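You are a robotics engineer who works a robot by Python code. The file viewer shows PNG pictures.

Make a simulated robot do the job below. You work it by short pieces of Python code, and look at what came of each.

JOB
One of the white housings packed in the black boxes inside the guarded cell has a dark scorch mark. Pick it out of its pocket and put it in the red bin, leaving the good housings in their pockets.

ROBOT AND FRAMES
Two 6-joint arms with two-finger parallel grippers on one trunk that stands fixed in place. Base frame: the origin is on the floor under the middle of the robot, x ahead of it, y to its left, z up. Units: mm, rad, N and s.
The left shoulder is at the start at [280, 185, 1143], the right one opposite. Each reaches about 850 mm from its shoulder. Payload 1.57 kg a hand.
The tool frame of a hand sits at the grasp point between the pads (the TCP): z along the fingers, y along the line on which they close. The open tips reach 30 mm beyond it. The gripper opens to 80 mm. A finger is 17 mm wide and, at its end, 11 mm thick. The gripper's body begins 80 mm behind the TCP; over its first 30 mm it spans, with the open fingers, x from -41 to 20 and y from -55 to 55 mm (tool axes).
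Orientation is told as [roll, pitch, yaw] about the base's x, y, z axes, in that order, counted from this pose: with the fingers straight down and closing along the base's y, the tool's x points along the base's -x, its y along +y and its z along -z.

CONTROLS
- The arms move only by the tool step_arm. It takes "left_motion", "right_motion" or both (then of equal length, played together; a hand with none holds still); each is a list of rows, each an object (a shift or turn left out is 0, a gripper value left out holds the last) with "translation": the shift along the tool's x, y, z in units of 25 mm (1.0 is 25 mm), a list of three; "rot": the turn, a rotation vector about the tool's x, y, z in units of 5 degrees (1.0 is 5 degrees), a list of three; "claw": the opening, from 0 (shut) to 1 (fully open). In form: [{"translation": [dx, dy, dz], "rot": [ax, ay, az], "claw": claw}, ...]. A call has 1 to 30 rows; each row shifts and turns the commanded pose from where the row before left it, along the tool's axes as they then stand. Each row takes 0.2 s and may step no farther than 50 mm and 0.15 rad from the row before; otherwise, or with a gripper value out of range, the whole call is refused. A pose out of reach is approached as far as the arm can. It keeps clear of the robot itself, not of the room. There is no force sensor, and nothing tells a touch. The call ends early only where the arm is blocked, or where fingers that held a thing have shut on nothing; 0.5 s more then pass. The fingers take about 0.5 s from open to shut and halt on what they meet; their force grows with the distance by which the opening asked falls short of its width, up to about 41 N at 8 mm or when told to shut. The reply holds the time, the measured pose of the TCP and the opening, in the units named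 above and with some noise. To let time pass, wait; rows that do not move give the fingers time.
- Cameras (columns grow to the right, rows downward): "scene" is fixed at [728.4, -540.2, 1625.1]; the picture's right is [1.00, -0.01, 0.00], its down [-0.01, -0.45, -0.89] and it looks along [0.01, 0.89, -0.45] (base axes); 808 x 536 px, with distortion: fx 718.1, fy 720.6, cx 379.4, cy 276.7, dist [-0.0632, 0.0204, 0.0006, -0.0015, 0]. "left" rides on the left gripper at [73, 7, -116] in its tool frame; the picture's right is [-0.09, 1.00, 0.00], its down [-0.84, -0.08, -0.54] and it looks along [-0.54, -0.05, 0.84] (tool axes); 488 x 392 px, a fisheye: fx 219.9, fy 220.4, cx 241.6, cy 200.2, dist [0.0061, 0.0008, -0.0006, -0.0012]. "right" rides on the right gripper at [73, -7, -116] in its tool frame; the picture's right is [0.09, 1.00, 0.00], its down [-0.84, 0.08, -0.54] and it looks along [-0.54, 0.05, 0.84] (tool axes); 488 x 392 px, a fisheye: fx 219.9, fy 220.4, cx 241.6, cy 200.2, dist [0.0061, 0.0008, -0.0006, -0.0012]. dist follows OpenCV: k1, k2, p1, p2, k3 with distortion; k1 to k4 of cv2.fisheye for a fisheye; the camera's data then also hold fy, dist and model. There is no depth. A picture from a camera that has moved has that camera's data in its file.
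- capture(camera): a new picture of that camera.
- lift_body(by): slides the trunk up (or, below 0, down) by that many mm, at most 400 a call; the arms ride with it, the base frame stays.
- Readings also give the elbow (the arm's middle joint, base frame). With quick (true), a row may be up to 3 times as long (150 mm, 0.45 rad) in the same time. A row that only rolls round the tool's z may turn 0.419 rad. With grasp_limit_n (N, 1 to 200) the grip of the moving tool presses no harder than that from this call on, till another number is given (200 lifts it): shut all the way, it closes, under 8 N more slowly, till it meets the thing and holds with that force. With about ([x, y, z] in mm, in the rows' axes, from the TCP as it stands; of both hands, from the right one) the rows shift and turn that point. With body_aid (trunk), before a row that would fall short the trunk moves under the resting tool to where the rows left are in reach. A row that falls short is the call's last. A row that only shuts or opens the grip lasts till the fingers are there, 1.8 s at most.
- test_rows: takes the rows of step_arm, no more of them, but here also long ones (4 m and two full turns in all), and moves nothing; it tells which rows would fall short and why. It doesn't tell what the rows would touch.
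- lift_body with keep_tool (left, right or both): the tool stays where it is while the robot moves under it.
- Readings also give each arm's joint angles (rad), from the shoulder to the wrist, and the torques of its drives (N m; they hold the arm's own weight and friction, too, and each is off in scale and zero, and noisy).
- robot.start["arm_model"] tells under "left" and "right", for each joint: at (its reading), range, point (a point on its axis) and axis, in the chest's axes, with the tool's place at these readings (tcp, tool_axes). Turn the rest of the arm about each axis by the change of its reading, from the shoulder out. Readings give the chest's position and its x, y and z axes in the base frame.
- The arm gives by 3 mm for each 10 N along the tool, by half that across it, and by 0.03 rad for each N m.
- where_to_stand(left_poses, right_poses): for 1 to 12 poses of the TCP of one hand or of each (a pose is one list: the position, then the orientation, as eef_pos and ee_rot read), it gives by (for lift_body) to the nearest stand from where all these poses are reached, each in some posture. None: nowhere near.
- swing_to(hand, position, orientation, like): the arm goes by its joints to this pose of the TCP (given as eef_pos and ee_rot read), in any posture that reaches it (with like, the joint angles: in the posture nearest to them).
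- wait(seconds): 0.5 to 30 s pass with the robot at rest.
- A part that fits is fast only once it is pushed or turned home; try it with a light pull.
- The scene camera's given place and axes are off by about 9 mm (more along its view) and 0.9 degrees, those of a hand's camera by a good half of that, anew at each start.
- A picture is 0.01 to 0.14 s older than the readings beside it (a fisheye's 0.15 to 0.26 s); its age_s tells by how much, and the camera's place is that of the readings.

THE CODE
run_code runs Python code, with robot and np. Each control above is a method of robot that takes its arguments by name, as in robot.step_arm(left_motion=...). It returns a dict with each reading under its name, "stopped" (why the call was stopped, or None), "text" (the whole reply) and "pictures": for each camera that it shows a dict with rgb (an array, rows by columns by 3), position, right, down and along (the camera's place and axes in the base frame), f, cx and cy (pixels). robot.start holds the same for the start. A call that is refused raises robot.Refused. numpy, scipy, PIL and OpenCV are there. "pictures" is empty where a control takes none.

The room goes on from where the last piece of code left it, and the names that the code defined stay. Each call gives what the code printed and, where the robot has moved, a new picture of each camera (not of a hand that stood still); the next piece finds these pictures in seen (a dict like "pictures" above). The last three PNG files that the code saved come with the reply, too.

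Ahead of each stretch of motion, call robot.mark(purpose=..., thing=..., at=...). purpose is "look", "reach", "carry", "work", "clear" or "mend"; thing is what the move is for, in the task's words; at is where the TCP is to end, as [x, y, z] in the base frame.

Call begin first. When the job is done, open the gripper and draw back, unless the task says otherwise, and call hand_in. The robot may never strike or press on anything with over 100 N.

Request:
begin()

```text
The code runs in /workdir/runs/start0.
time: 0.0
left_eef_pos: [745.7, 185.5, 1322.4]
left_ee_rot: [0.0, 0.002, -0.001]
left_finger_gap: 79.9
left_joint angles: [0.0, 0.597, 0.0, 0.55, 0.0, 1.995, 0.0]
left_joint torques: [-0.91, -14.11, 0.05, -4.18, -0.02, -0.06, 0.16]
left_elbow: [493.0, 186.5, 1394.1]
right_eef_pos: [593.7, -47.5, 1322.1]
right_ee_rot: [-0.001, -0.001, -0.001]
right_finger_gap: 80.1
right_joint angles: [-0.41, 0.075, 0.0, 1.346, 0.0, 1.723, 0.41]
right_joint torques: [0.53, -11.04, -0.26, -6.21, 0.06, -0.08, -0.09]
right_elbow: [336.0, -163.0, 1467.6]
trunk travel left (down, up): [-738.0, 252.0]
chest position: [280.2, 0.1, 1142.3]
chest axes: [[1.0, -0.0002, -0.0001], [0.0002, 1.0, 0.0], [0.0001, 0.0, 1.0]]
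at 0 s; pictures: scene, right, left
```

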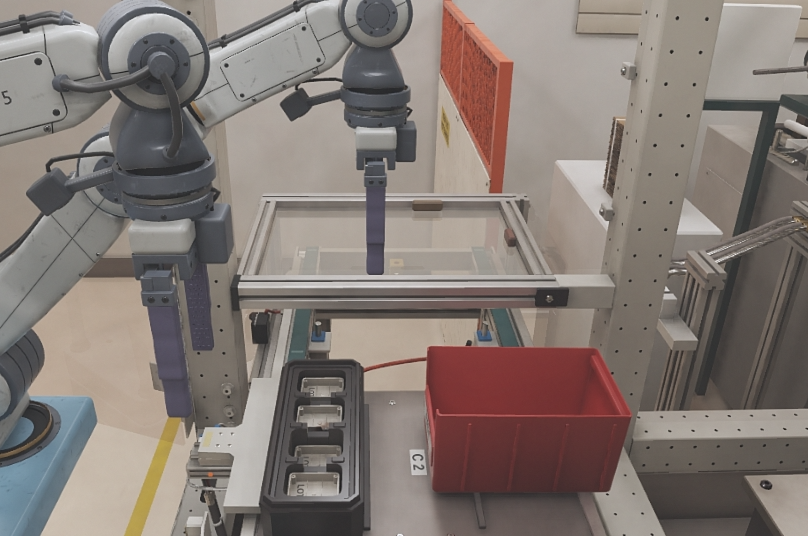

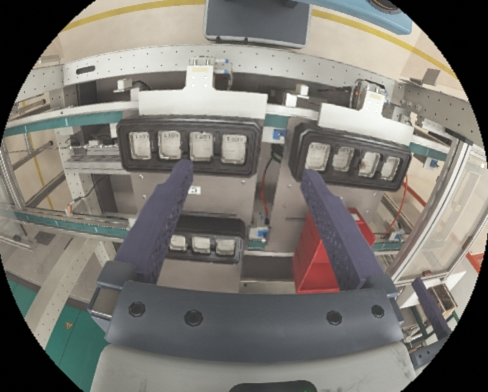

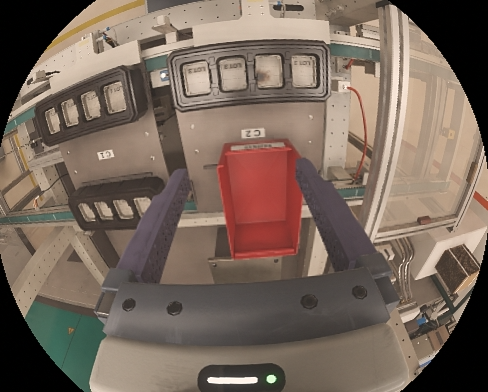

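```python
from PIL import Image
import cv2
s=robot.start
print({k:v for k,v in s.items() if k not in('pictures','text')})
for n,p in s['pictures'].items():
    print(n,{k:v for k,v in p.items() if k!='rgb'})
def crop(p,box,sc,name):
    im=Image.fromarray(p['rgb']).crop(box)
    im=im.resize((int(im.width*sc),int(im.height*sc)),Image.BICUBIC); im.save(name)
P0=s['pictures']
crop(P0['scene'],(240,330,420,536),5,'a.png')
crop(P0['left'],(150,20,350,140),6,'b.png')
crop(P0['right'],(100,90,430,290),4,'c.png')
```

```text
{'stopped': None, 'time': 0.0, 'left_eef_pos': [745.7, 185.5, 1322.4], 'left_ee_rot': [0.0, 0.002, -0.001], 'left_finger_gap': 79.9, 'left_joint angles': [0.0, 0.597, 0.0, 0.55, 0.0, 1.995, 0.0], 'left_joint torques': [-0.91, -14.11, 0.05, -4.18, -0.02, -0.06, 0.16], 'left_elbow': [493.0, 186.5, 1394.1], 'right_eef_pos': [593.7, -47.5, 1322.1], 'right_ee_rot': [-0.001, -0.001, -0.001], 'right_finger_gap': 80.1, 'right_joint angles': [-0.41, 0.075, 0.0, 1.346, 0.0, 1.723, 0.41], 'right_joint torques': [0.53, -11.04, -0.26, -6.21, 0.06, -0.08, -0.09], 'right_elbow': [336.0, -163.0, 1467.6], 'trunk travel left (down, up)': [-738.0, 252.0], 'chest position': [280.2, 0.1, 1142.3], 'chest axes': [[1.0, -0.0002, -0.0001], [0.0002, 1.0, 0.0], [0.0001, 0.0, 1.0]], 'arm_model': {'left': {'at': [0.0, 0.59708, 0.0, 0.55065, -0.00017, 1.99404, 0.0], 'range': [[-1.95477, 1.95477], [-0.31416, 2.70526], [0.0, 0.0], [0.03491, 2.56563], [-2.86234, 2.86234], [-2.00713, 2.00713], [-3.00197, 3.00197]], 'point': [[-0.1, 185.0, -99.9], [-0.1, 185.0, 0.1], [55.3, 185.0, 81.7], [214.0, 185.0, 251.9], [284.4, 185.0, 322.6], [465.1, 185.0, 404.0], [465.1, 185.0, 334.0]], 'axis': [[-0.0001, 0.0, 1.0], [0.0, 1.0, 0.0], [0.0, 0.0, 0.0], [0.0, 1.0, 0.0], [-0.9118, 0.0, -0.4107], [0.0, 1.0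, 0.0001], [0.0001, -0.0001, 1.0]], 'slides': [False, False, False, False, False, False, False], 'tcp': [465.1, 185.0, 179.0], 'tool_axes': [[-1.0, 0.0, 0.0001], [0.0, 1.0, 0.0001], [-0.0001, 0.0001, -1.0]]}, 'right': {'at': [-0.40963, 0.07435, 0.0, 1.34495, -0.00017, 1.72212, 0.4098], 'range': [[-1.95477, 1.95477], [-0.31416, 2.70526], [0.0, 0.0], [0.03491, 2.56563], [-2.86234, 2.86234], [-2.00713, 2.00713], [-3.00197, 3.00197]], 'point': [[-0.1, -185.0, -99.9], [-0.1, -185.0, 0.1], [6.6, -182.1, 98.4], [54.7, -161.2, 325.2], [134.4, -126.6, 374.3], [314.0, -48.6, 404.3], [314.1, -48.6, 334.3]], 'axis': [[0.0001, 0.0, -1.0], [-0.3982, 0.9173, 0.0], [0.0, 0.0, 0.0], [-0.3982, 0.9173, 0.0], [0.9068, 0.3937, 0.151], [-0.3982, 0.9173, -0.0001], [0.0003, 0.0, -1.0]], 'slides': [False, False, False, False, False, False, False], 'tcp': [314.1, -48.6, 179.3], 'tool_axes': [[-1.0, 0.0003, -0.0003], [0.0003, 1.0, 0.0], [0.0003, 0.0, -1.0]]}}}
scene {'position': array([ 728.4, -540.2, 1625.1]), 'right': array([ 0.9999, -0.015 ,  0.    ]), 'down': array([-0.0067, -0.4467, -0.8946]), 'along': array([ 0.0134,  0.8945, -0.4468]), 'f': 718.1, 'cx': 379.4, 'cy': 276.7, 'fy': 720.6, 'dist': array([-0.0632,  0.0204,  0.0006, -0.0015,  0.    ]), 'model': 'radial', 'age_s': 0.046}
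right {'position': array([ 523. ,  -55.8, 1439.4]), 'right': array([-9.050e-02,  9.959e-01,  8.000e-04]), 'down': array([0.8373, 0.0756, 0.5415]), 'along': array([ 0.5392,  0.0497, -0.8407]), 'f': 219.9, 'cx': 241.6, 'cy': 200.2, 'fy': 220.4, 'dist': array([ 0.0061,  0.0008, -0.0006, -0.0012]), 'model': 'fisheye', 'age_s': 0.207}
left {'position': array([ 672.6,  191.4, 1437.8]), 'right': array([9.190e-02, 9.957e-01, 7.000e-04]), 'down': array([ 0.8375, -0.0777,  0.5408]), 'along': array([ 0.5386, -0.0491, -0.8411]), 'f': 219.9, 'cx': 241.6, 'cy': 200.2, 'fy': 220.4, 'dist': array([ 0.0061,  0.0008, -0.0006, -0.0012]), 'model': 'fisheye', 'age_s': 0.205}
at 0 s; pictures: a.png, b.png, c.png
```

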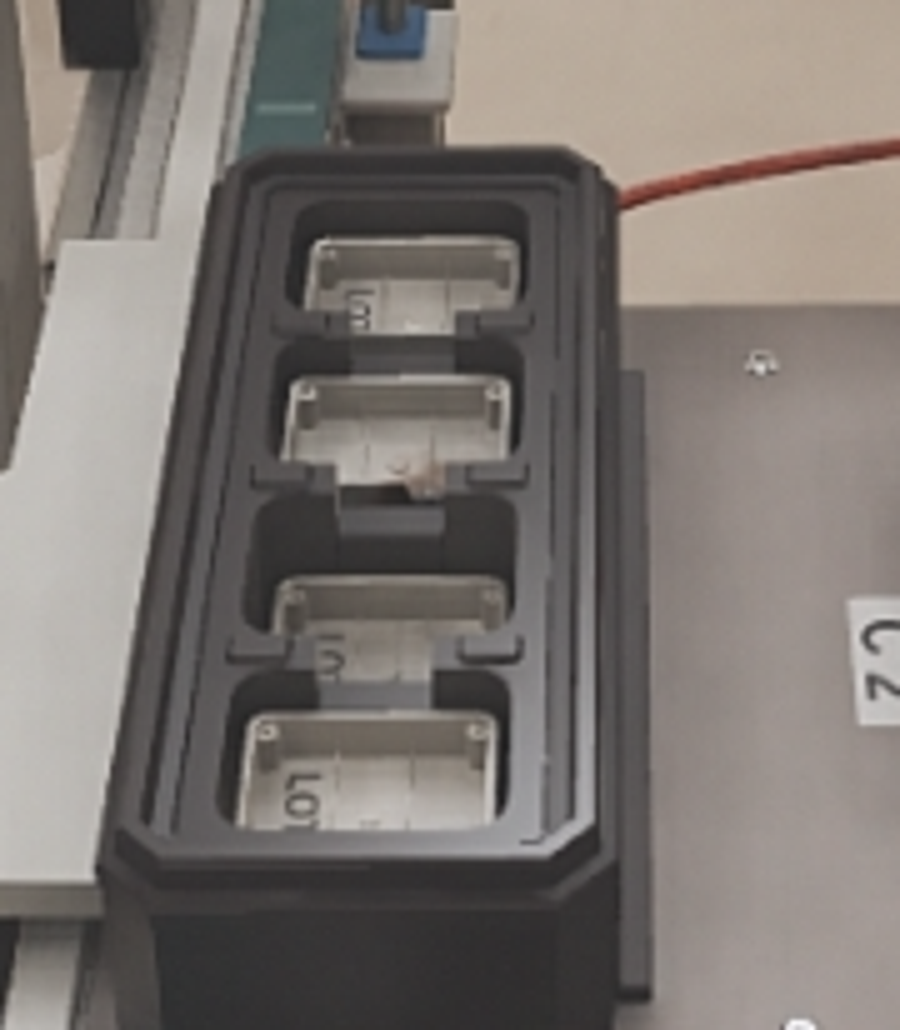

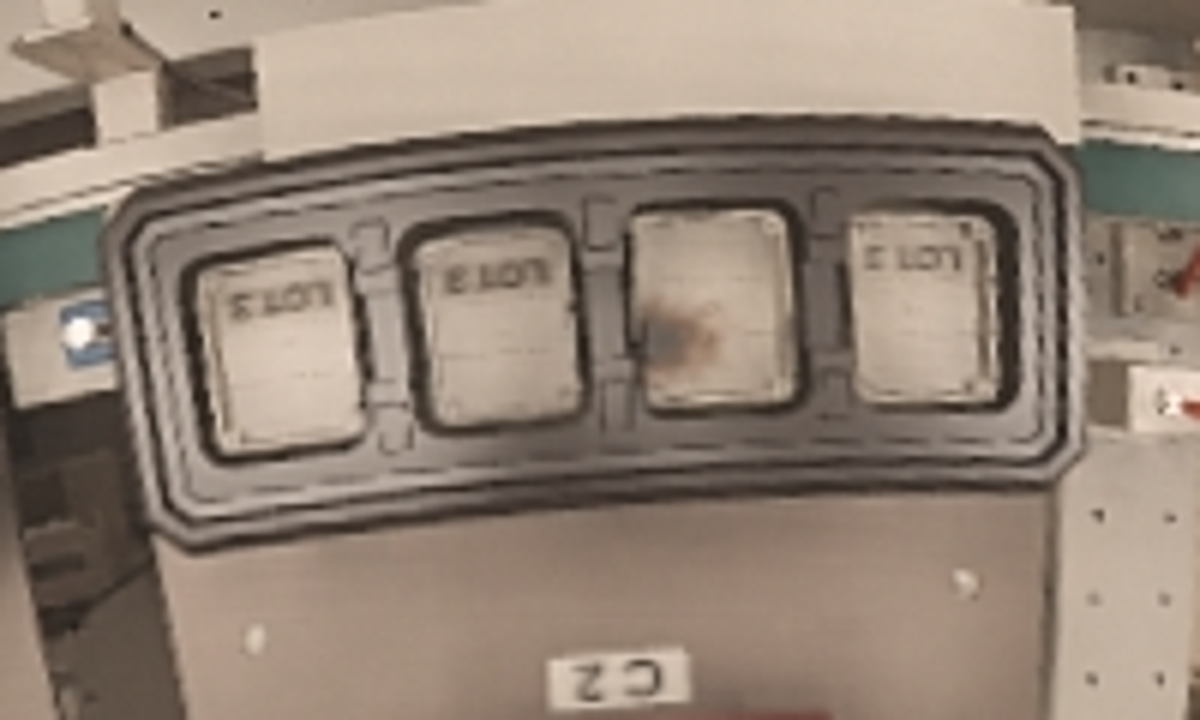

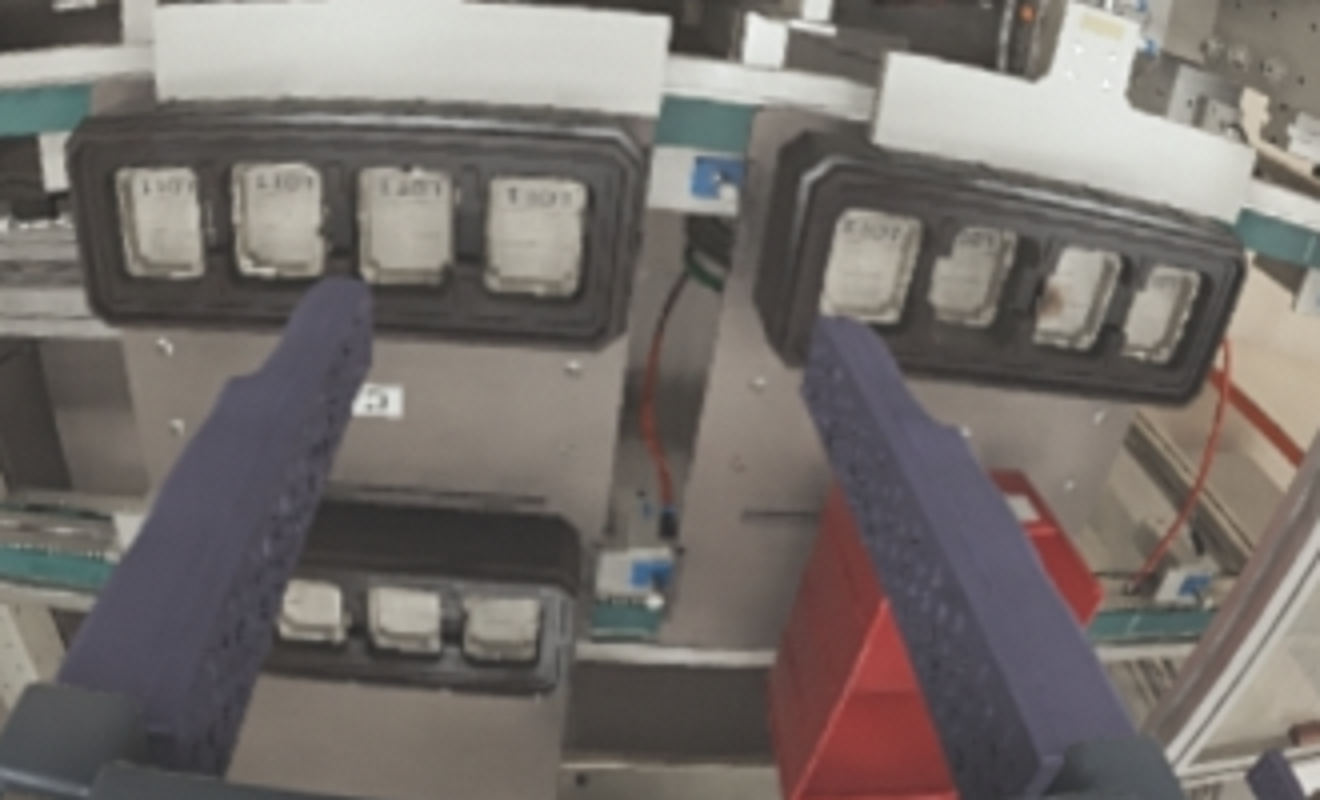

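```python
def avgcap(n,k=6):
    ps=[robot.capture(camera=n)['pictures'][n] for i in range(k)]
    p=dict(ps[-1]); p['rgb']=np.mean([q['rgb'].astype(float) for q in ps],0).round().astype(np.uint8)
    for key in('position','right','down','along'): p[key]=np.mean([q[key] for q in ps],0)
    return p
A={n:avgcap(n) for n in('scene','left','right')}
def K(p): return np.array([[p['f'],0,p['cx']],[0,p['fy'],p['cy']],[0,0,1]])
def Rm(p): return np.array([p['right'],p['down'],p['along']]).T
def ray(p,u,v):
    pt=np.array([[[u,v]]],float)
    if p['model']=='fisheye': x=cv2.fisheye.undistortPoints(pt,K(p),np.array(p['dist']))[0,0]
    else: x=cv2.undistortPoints(pt,K(p),np.array(p['dist']))[0,0]
    d=Rm(p)@np.array([x[0],x[1],1]); return np.array(p['position']),d/np.linalg.norm(d)
def proj(p,X):
    X=np.atleast_2d(np.array(X,float)); c=(X-p['position'])@Rm(p)
    if p['model']=='fisheye': return cv2.fisheye.projectPoints(c[None],np.zeros(3),np.zeros(3),K(p),np.array(p['dist']))[0][0]
    return cv2.projectPoints(c,np.zeros(3),np.zeros(3),K(p),np.array(p['dist']))[0][:,0]
def tri(*obs):
    M=np.zeros((3,3));b=np.zeros(3);rs=[ray(*o) for o in obs]
    for o,d in rs:
        Q=np.eye(3)-np.outer(d,d);M+=Q;b+=Q@o
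    X=np.linalg.solve(M,b)
    return X.round(1),[round(float(np.linalg.norm(np.cross(X-o,d))),1) for o,d in rs]
def atz(p,u,v,z):
    o,d=ray(p,u,v); return o+d*(z-o[2])/d[2]
from PIL import ImageDraw
def cropg(p,box,sc,name,step=10,gamma=1.0,pts=None):
    a=(255*(p['rgb']/255.)**gamma).astype(np.uint8)
    im=Image.fromarray(a).crop(box)
    im=im.resize((int(im.width*sc),int(im.height*sc)),Image.BICUBIC)
    d=ImageDraw.Draw(im)
    for u in range((box[0]//step+1)*step,box[2],step):
        x=(u-box[0]+.5)*sc; d.line([x,0,x,8],fill='yellow'); d.text((x+2,8),str(u),fill='yellow')
        for v in range((box[1]//step+1)*step,box[3],step):
            y=(v-box[1]+.5)*sc; d.ellipse([x-1,y-1,x+1,y+1],fill='cyan')
    for v in range((box[1]//step+1)*step,box[3],step):
        y=(v-box[1]+.5)*sc; d.line([0,y,8,y],fill='yellow'); d.text((10,y-4),str(v),fill='yellow')
    if pts is not None:
        for u,v in pts:
            x=(u-box[0]+.5)*sc;y=(v-box[1]+.5)*sc; d.ellipse([x-2,y-2,x+2,y+2],fill='red')
    im.save(name)
cropg(A['scene'],(275,365,365,465),11,'a.png',gamma=.7)
cropg(A['left'],(210,40,330,105),11,'b.png',gamma=.8)
cropg(A['right'],(325,130,410,195),14,'c.png',gamma=.7)
```

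```text
at 0 s; pictures: a.png, b.png, c.png
```

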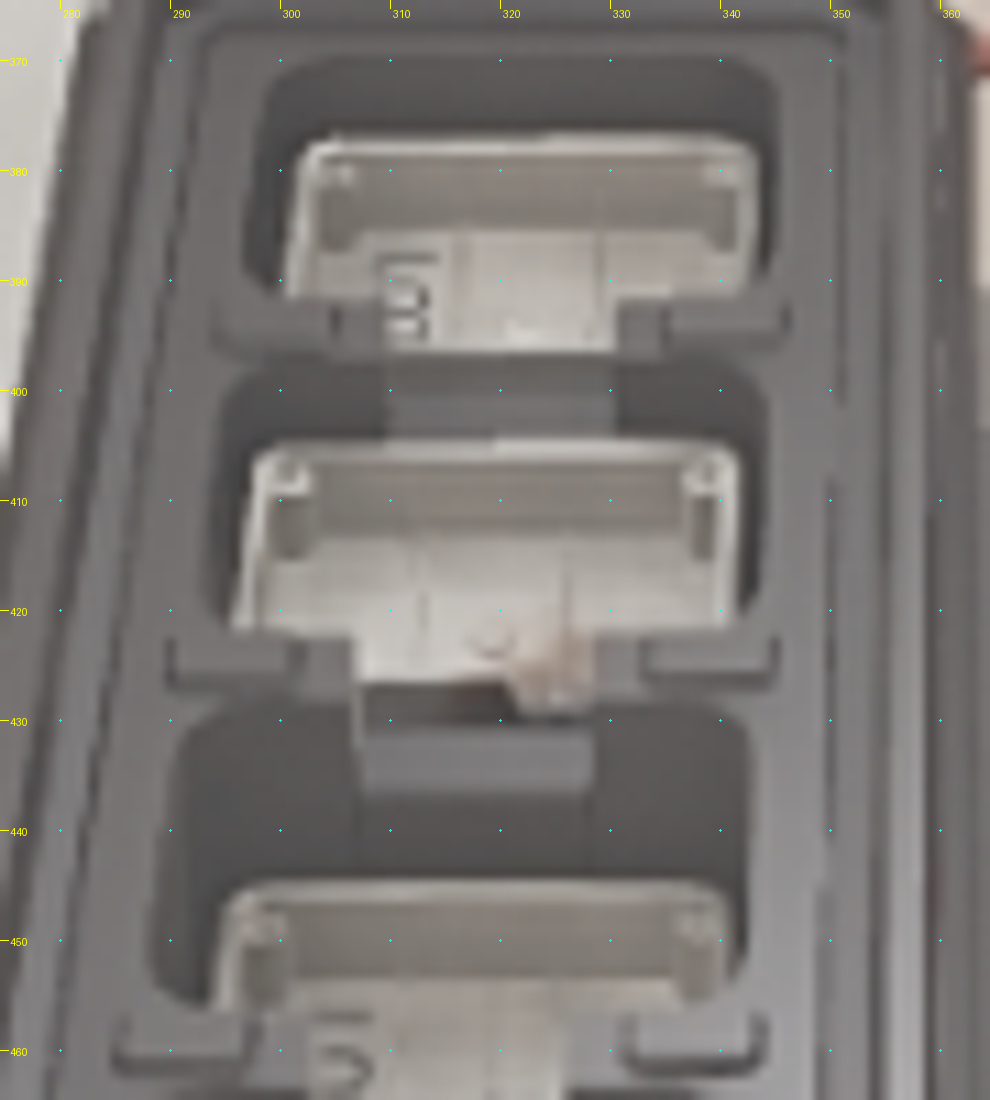

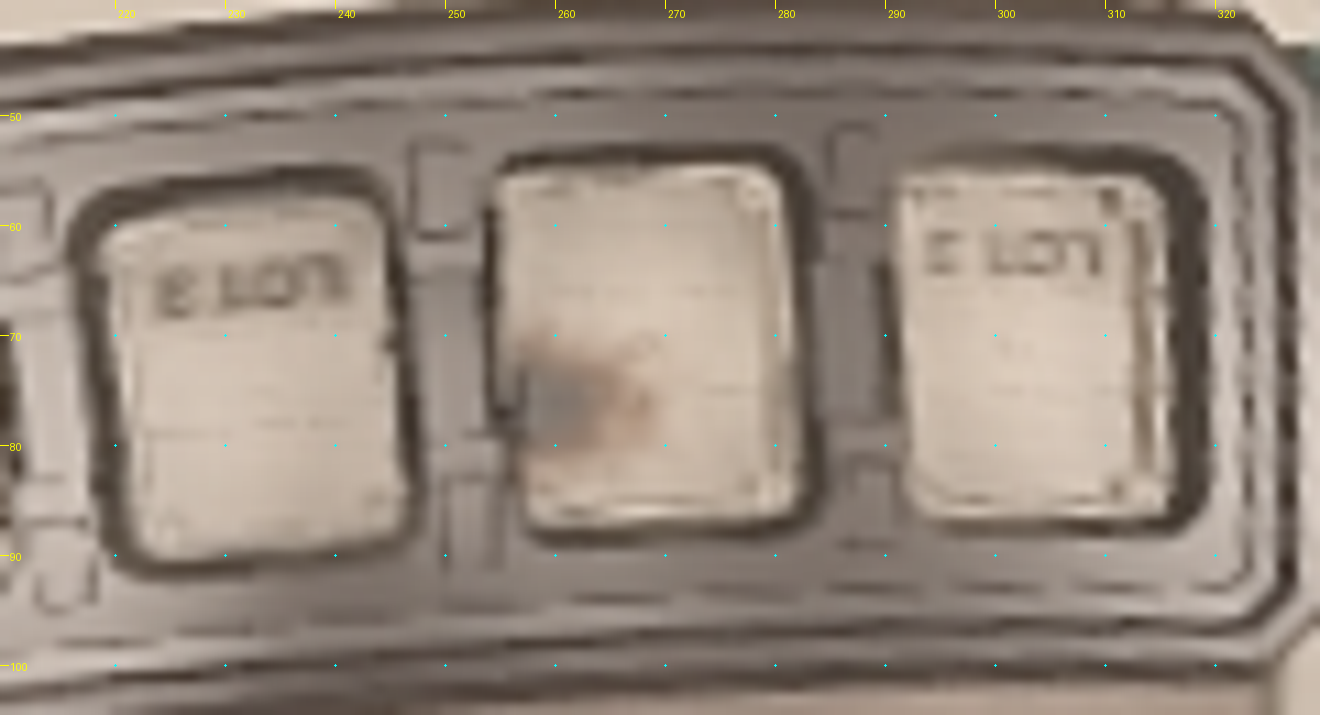

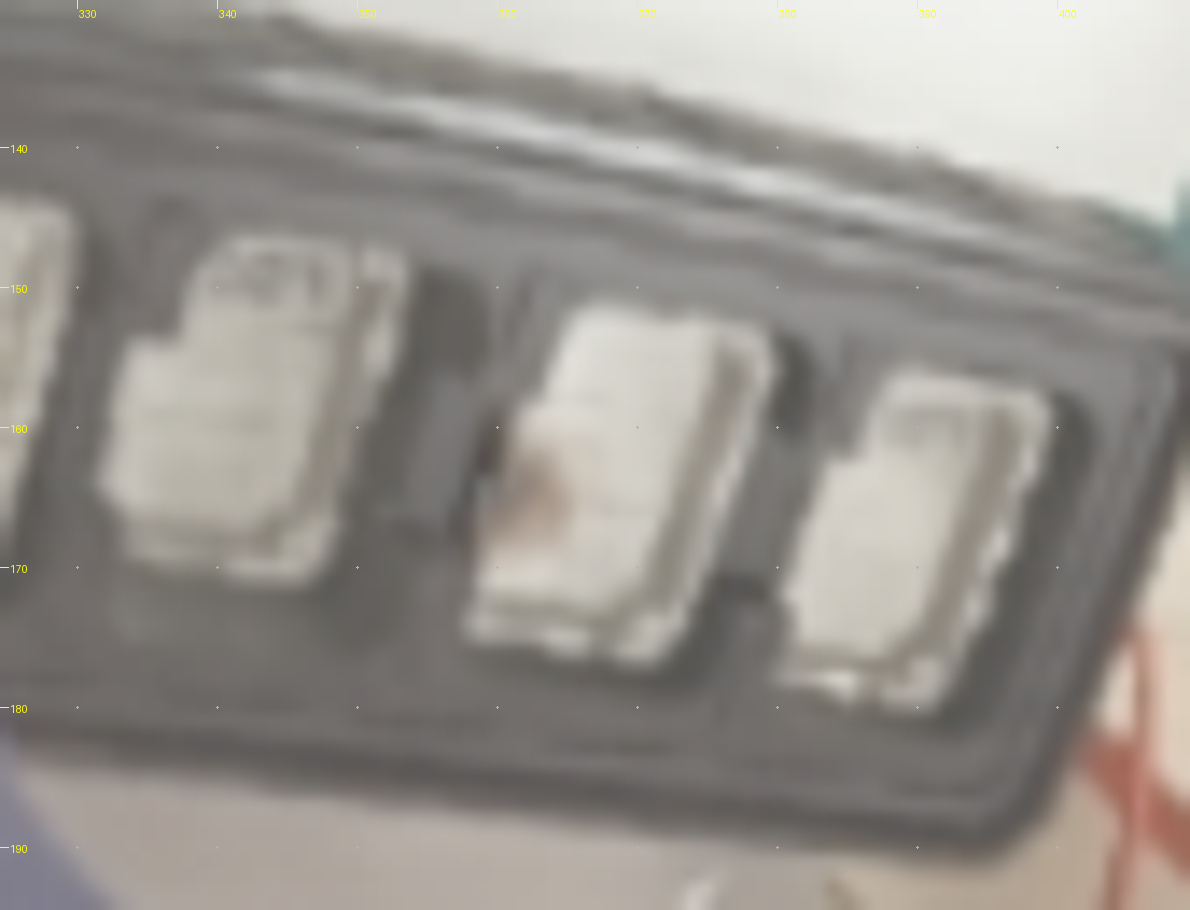

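```python
S,L,R=A['scene'],A['left'],A['right']
print('boss -x+y',tri((S,300.7,407.5),(L,278,57)),tri((L,278,57),(R,377.5,154.5)))
print('boss +x+y',tri((S,338.5,407.5),(L,279.5,84.5)),tri((L,279.5,84.5),(R,370.5,175)))
print('4 boss -x+y',tri((S,305,380),(L,311.5,57.5)),tri((L,311.5,57.5),(R,397.5,159)))
print('4 boss +x+y',tri((S,340.3,380),(L,312.5,84.5)),tri((L,312.5,84.5),(R,390,179)))
print('tab 2-3 -x',tri((S,296,424),(L,249.5,57)))
print('tab 2-3 +x',tri((S,339,424),(L,252.5,87)))
print('tab 3-4 -x',tri((S,299.5,393),(L,287,55)))
print('tab 3-4 +x',tri((S,340.5,393),(L,288.7,85)))
print('bin',tri((S,428,348),(L,291,140)),tri((S,435,415),(L,222,146)),tri((S,630,415),(L,230,258)),tri((S,597,348),(L,298,254)))
cropg(S,(400,320,660,520),4,'a.png',step=20)
cropg(L,(170,110,350,280),6,'b.png',step=20)
cropg(L,(0,0,488,392),2.5,'c.png',step=40)
```

```text
boss -x+y (array([ 638.9,  257.7, 1028.3]), [6.1, 6.1]) (array([ 641.5,  260.4, 1026.7]), [3.9, 3.9])
boss +x+y (array([ 690.3,  256.8, 1029.4]), [5.8, 5.8]) (array([ 693.1,  259.5, 1028.6]), [3.6, 3.6])
4 boss -x+y (array([ 640. ,  318. , 1031.8]), [5.7, 5.7]) (array([ 641.4,  321.7, 1029.7]), [4.8, 4.8])
4 boss +x+y (array([ 690.8,  317.6, 1032.6]), [5.8, 5.8]) (array([ 693.5,  320.3, 1032.3]), [3.5, 3.5])
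tab 2-3 -x (array([ 637.4,  207.4, 1039.6]), [5.9, 5.9])
tab 2-3 +x (array([ 692.3,  207.8, 1039.6]), [5.2, 5.2])
tab 3-4 -x (array([ 636.7,  271.2, 1042.6]), [5.9, 5.9])
tab 3-4 +x (array([ 691.9,  270.9, 1043.1]), [4.8, 4.8])
bin (array([ 791.5,  261. , 1114.4]), [13.8, 13.8]) (array([ 795.9,  149.7, 1092.4]), [9.9, 9.9]) (array([1034.4,  132.3, 1105.6]), [0.2, 0.2]) (array([1039.5,  284.6, 1103.6]), [1.5, 1.5])
at 0 s; pictures: a.png, b.png, c.png
```

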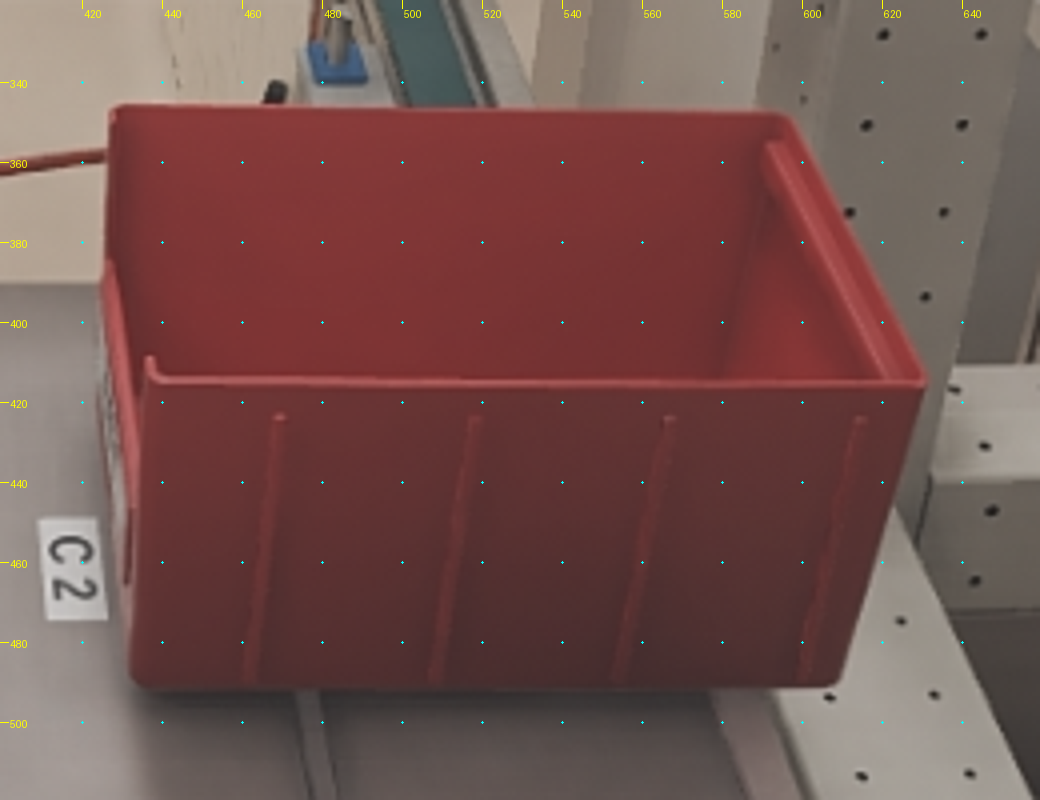

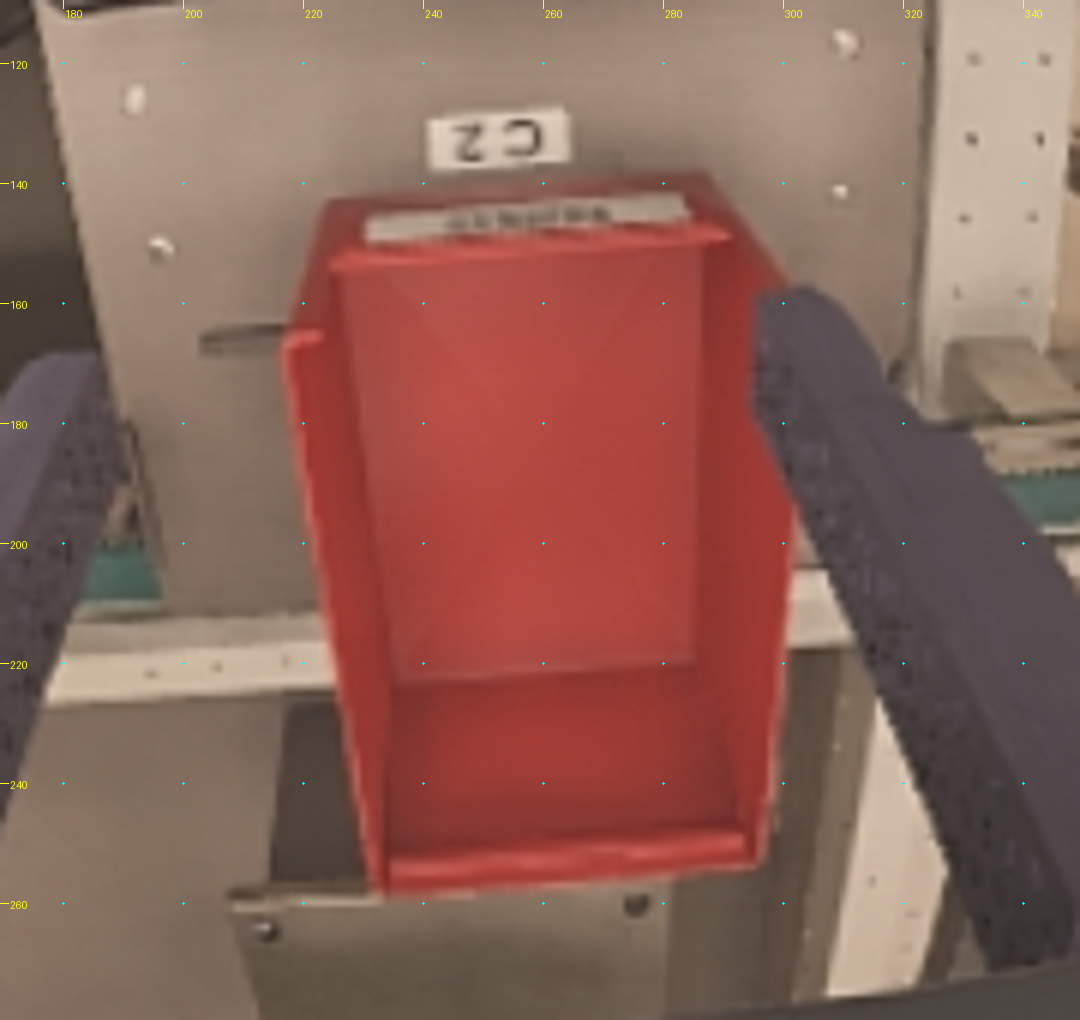

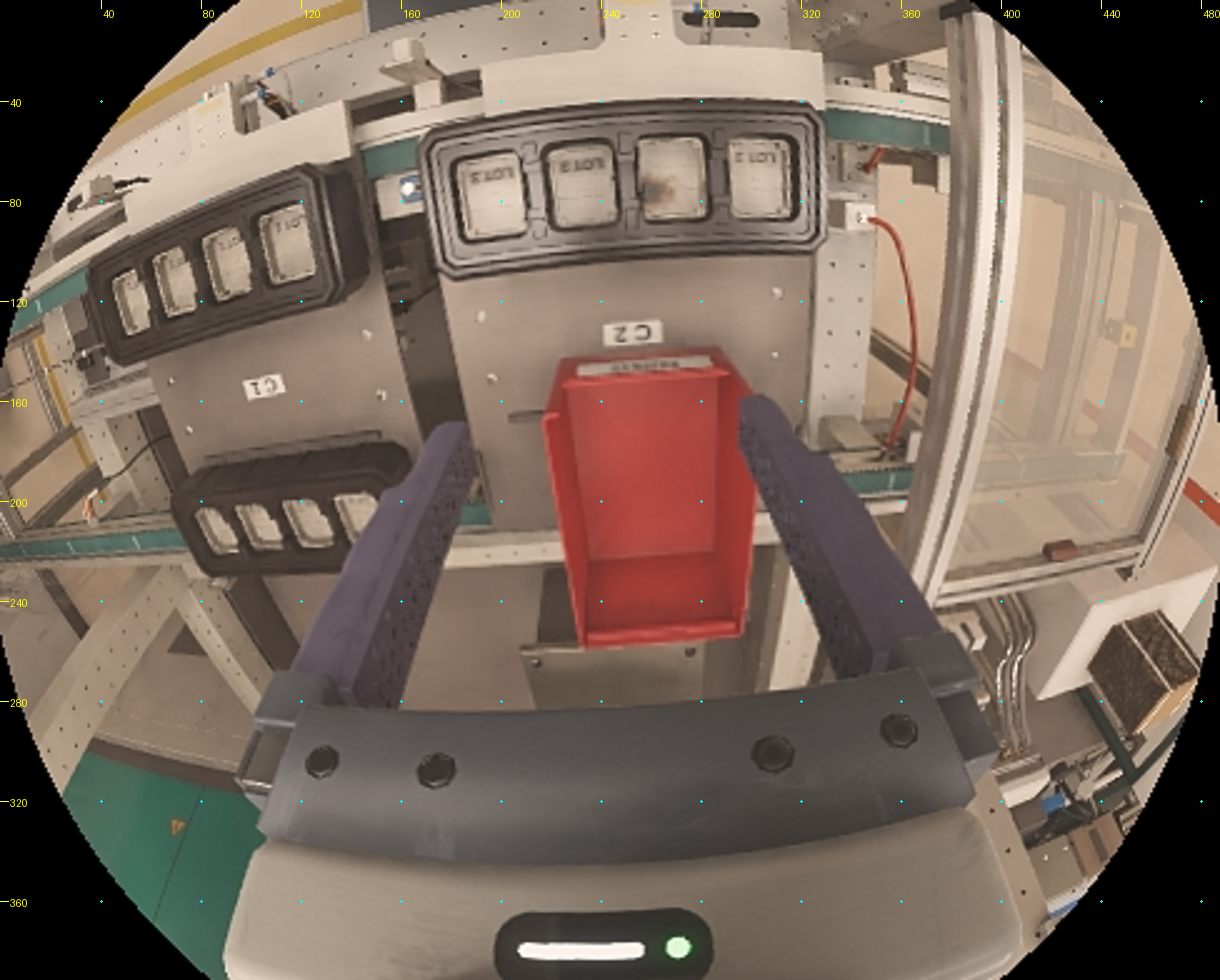

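```python
for uv in[(254.8,55.3),(280.5,54.5),(282.3,86),(257,87.8)]: print(atz(L,*uv,1029).round(1))
print('bin rim',[atz(L,*uv,1104).round() for uv in[(217,166),(231,258),(296,253)]])
print('bin corner',tri((S,437,413),(L,217,166)))
print('bin foot',tri((S,433,490),(L,224,143)))
print('label',tri((S,417.5,462),(L,252.5,132.5)))
print('screw',tri((S,392,403),(L,310.5,116.5)))
print('door magnet',tri((S,510,237),(L,423.5,220)))
print('door handle',tri((S,427,205),(L,472,172)))
print('door bar end',tri((S,236,290),(L,383,3)))
from scipy.spatial.transform import Rotation as Ro
R0=np.diag([-1.,1,-1])
def Rtool(rpy): return Ro.from_euler('xyz',rpy).as_matrix()@R0
def rows_from(p,Rc,poses):
    rows=[]
    for q,Rq,c in poses:
        r={'translation':(Rc.T@(np.array(q)-p)/25).tolist(),'rot':(Ro.from_matrix(Rc.T@Rq).as_rotvec()/np.radians(5)).tolist()}
        if c is not None: r['claw']=float(c)
        rows.append(r);p=np.array(q,float);Rc=Rq
    return rows
p0=np.array([745.4,185.2,1321.6])
print(robot.test_rows(left_motion=rows_from(p0,R0,[([668,238,1130],R0,None),([668,238,1055],R0,None),([668,238,1160],R0,None),([850,207,1160],R0,None),([850,207,1020],R0,None)]))['text'])
```

```text
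[ 640.1  217.7 1029. ]
[ 640.5  262.8 1029. ]
[ 699.2  262.6 1029. ]
[ 700.2  216.7 1029. ]
bin rim [array([ 816.,  137., 1104.]), array([1037.,  134., 1104.]), array([1037.,  280., 1104.])]
bin corner (array([ 809.3,  138. , 1109.8]), [3.6, 3.6])
bin foot (array([809.4, 140.7, 988.2]), [3.8, 3.8])
label (array([794.2, 202.8, 979.7]), [3.9, 3.9])
screw (array([764. , 327.9, 983.9]), [4.1, 4.1])
door magnet (array([ 972.3,  605.4, 1125.8]), [2.8, 2.8])
door handle (array([ 834.6,  713.5, 1145.2]), [2.2, 2.2])
door bar end (array([ 535.8,  418.1, 1122.3]), [9.3, 9.3])
every row is in reach
at 0 s; pictures: scene
```

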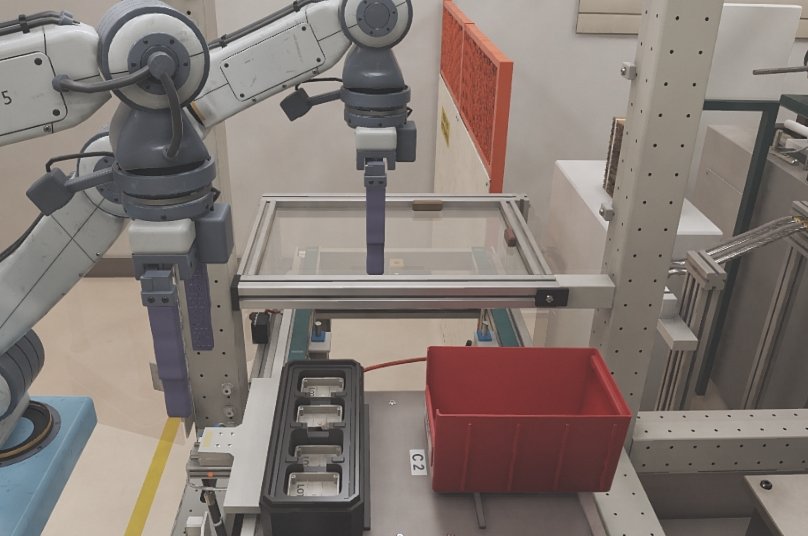

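```python
cmd={'p':p0.copy(),'R':R0.copy(),'c':1.0}
def ease(t): return t*t*(3-2*t)
def play(poses,**kw):
    r=robot.step_arm(left_motion=rows_from(cmd['p'],cmd['R'],poses),**kw)
    cmd['p']=np.array(poses[-1][0],float);cmd['R']=poses[-1][1]
    if poses[-1][2] is not None: cmd['c']=poses[-1][2]
    print({k:r[k] for k in('stopped','time','left_eef_pos','left_ee_rot','left_finger_gap','left_joint torques','left_elbow','chest position')})
    return r
def line(q,n,Rq=None,c=None):
    q=np.array(q,float);Rq=cmd['R'] if Rq is None else Rq
    rv=Ro.from_matrix(cmd['R'].T@Rq).as_rotvec();out=[]
    for i in range(1,n+1):
        t=ease(i/n)
        out.append((cmd['p']+(q-cmd['p'])*t,cmd['R']@Ro.from_rotvec(rv*t).as_matrix(),None if c is None else cmd['c']+(c-cmd['c'])*min(1,i/max(1,n-3))))
    return out
robot.mark(purpose='reach',thing='scorched white housing',at=[669,240,1105])
r=play(line([669,240,1105],9,c=54/80))
B={n:avgcap(n) for n in('scene','left')}
cropg(B['left'],(150,60,350,220),6,'a.png',gamma=.8)
cropg(B['scene'],(270,330,380,470),8,'b.png',gamma=.7)
```

```text
{'stopped': None, 'time': 2.4, 'left_eef_pos': [668.9, 240.4, 1106.4], 'left_ee_rot': [0.0, 0.003, -0.001], 'left_finger_gap': 54.0, 'left_joint torques': [-1.04, -10.4, -0.15, -4.34, -0.06, -0.15, 0.19], 'left_elbow': [401.1, 203.8, 1450.0], 'chest position': [280.2, 0.1, 1142.3]}
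at 2 s; pictures: scene, left, a.png, b.png
```

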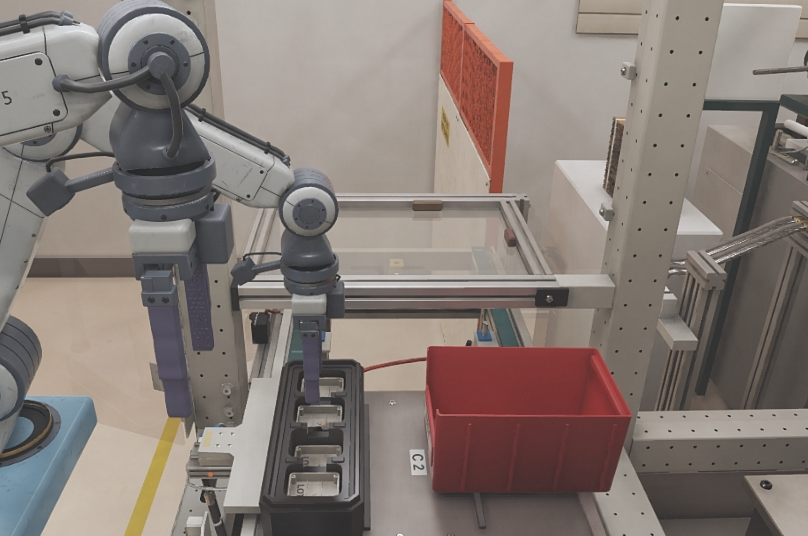

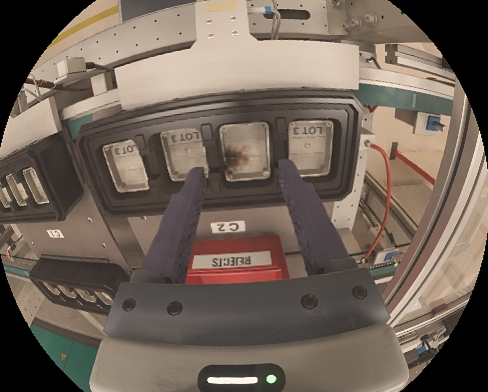

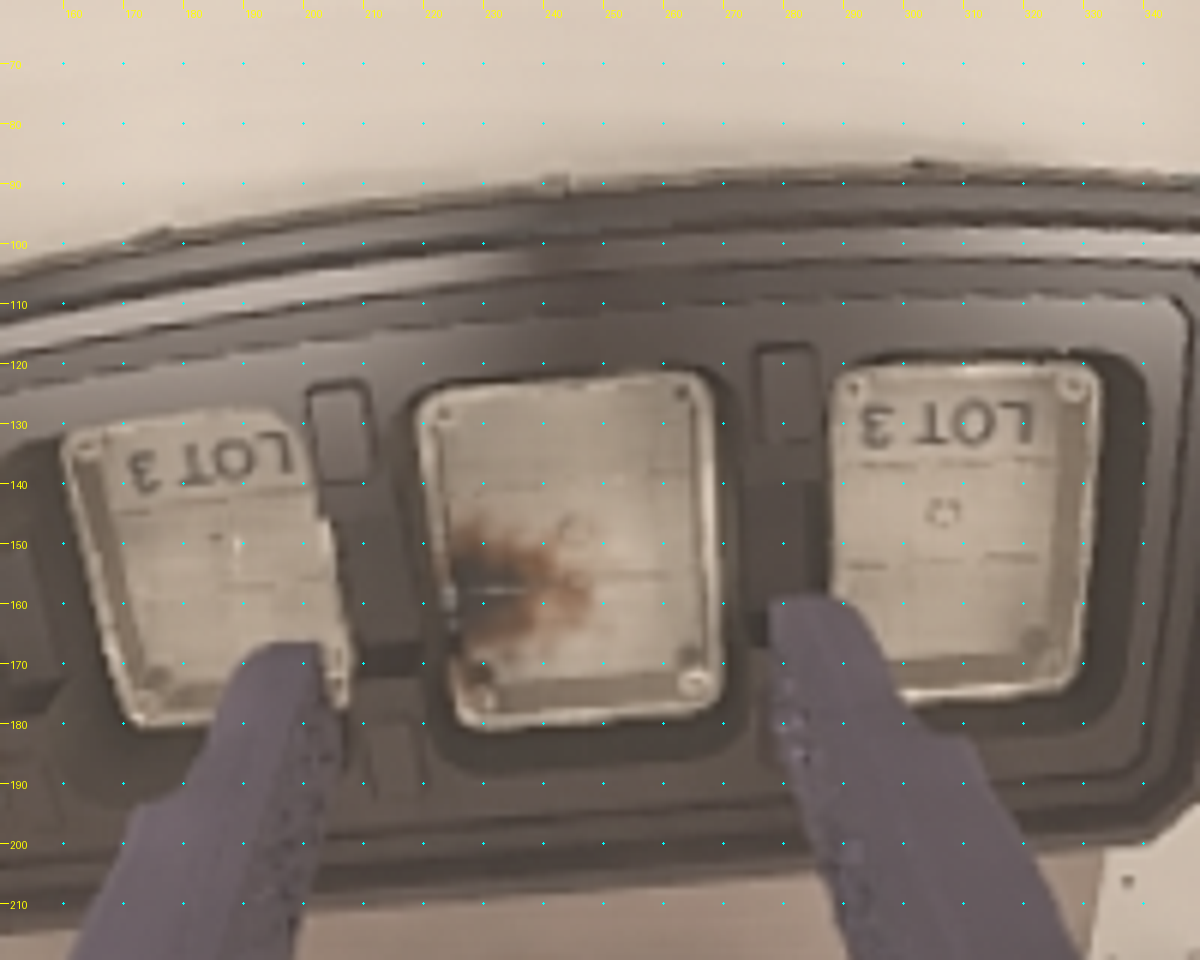

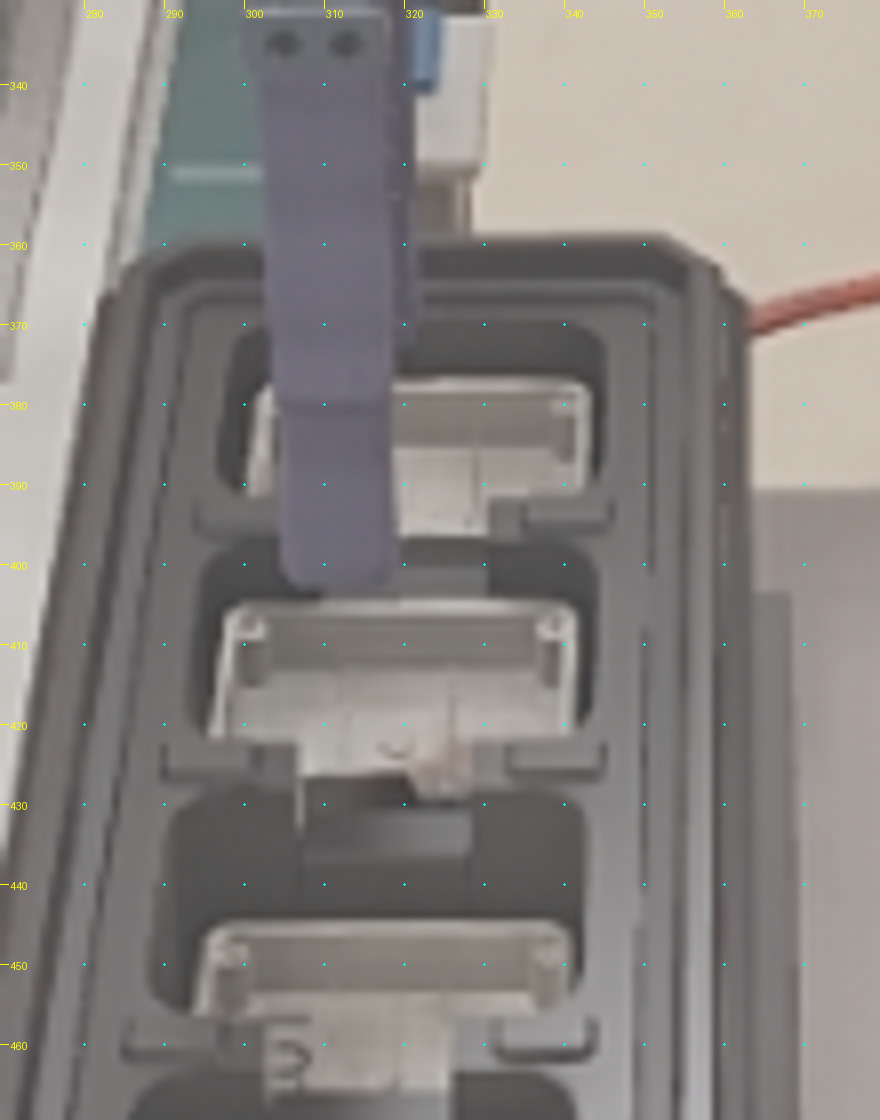

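```python
S1,L1=B['scene'],B['left']
print({k:v for k,v in L1.items() if k!='rgb'})
cropg(L1,(195,108,300,198),12,'a.png',step=5,gamma=.6)
cropg(S,(355,215,400,285),14,'b.png',step=5,gamma=.7)
R1=avgcap('right')
cropg(R1,(320,110,450,230),9,'c.png',gamma=.7)
print('tips pred L1',proj(L1,[[669-8.5,240.2-27,1076],[669-8.5,240.2+27,1076],[669+8.5,240.2-27,1076],[669+8.5,240.2+27,1076]]))
print('tips pred S1',proj(S1,[[669-8.5,240.2-38,1076],[669+8.5,240.2-38,1076],[669+8.5,240.2-27,1076],[669+8.5,240.2+27,1076]]))
print('tips pred S',proj(S,[[745.4-8.5,185.2-51,1292],[745.4+8.5,185.2-51,1292],[745.4+8.5,185.2-40,1292]]))
```

```text
{'position': array([ 595.6,  246.5, 1221.2]), 'right': array([ 0.0912,  0.9958, -0.002 ]), 'down': array([ 0.8366, -0.0755,  0.5427]), 'along': array([ 0.5402, -0.0512, -0.8399]), 'f': 219.9, 'cx': 241.6, 'cy': 200.2, 'fy': 220.4, 'dist': array([ 0.0061,  0.0008, -0.0006, -0.0012]), 'model': 'fisheye', 'age_s': 0.188}
tips pred L1 [[204.83074554 170.12991551]
 [278.73219712 164.030662  ]
 [208.60143379 190.08493603]
 [278.96201736 184.56624514]]
tips pred S1 [[317.01317499 403.41765296]
 [330.43219583 403.31052548]
 [330.82310851 398.1236994 ]
 [332.63060129 374.16487593]]
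tips pred S [[377.85640962 273.51929599]
 [394.07796758 273.41166503]
 [393.73282039 268.80953306]]
at 2 s; pictures: a.png, b.png, c.png
```

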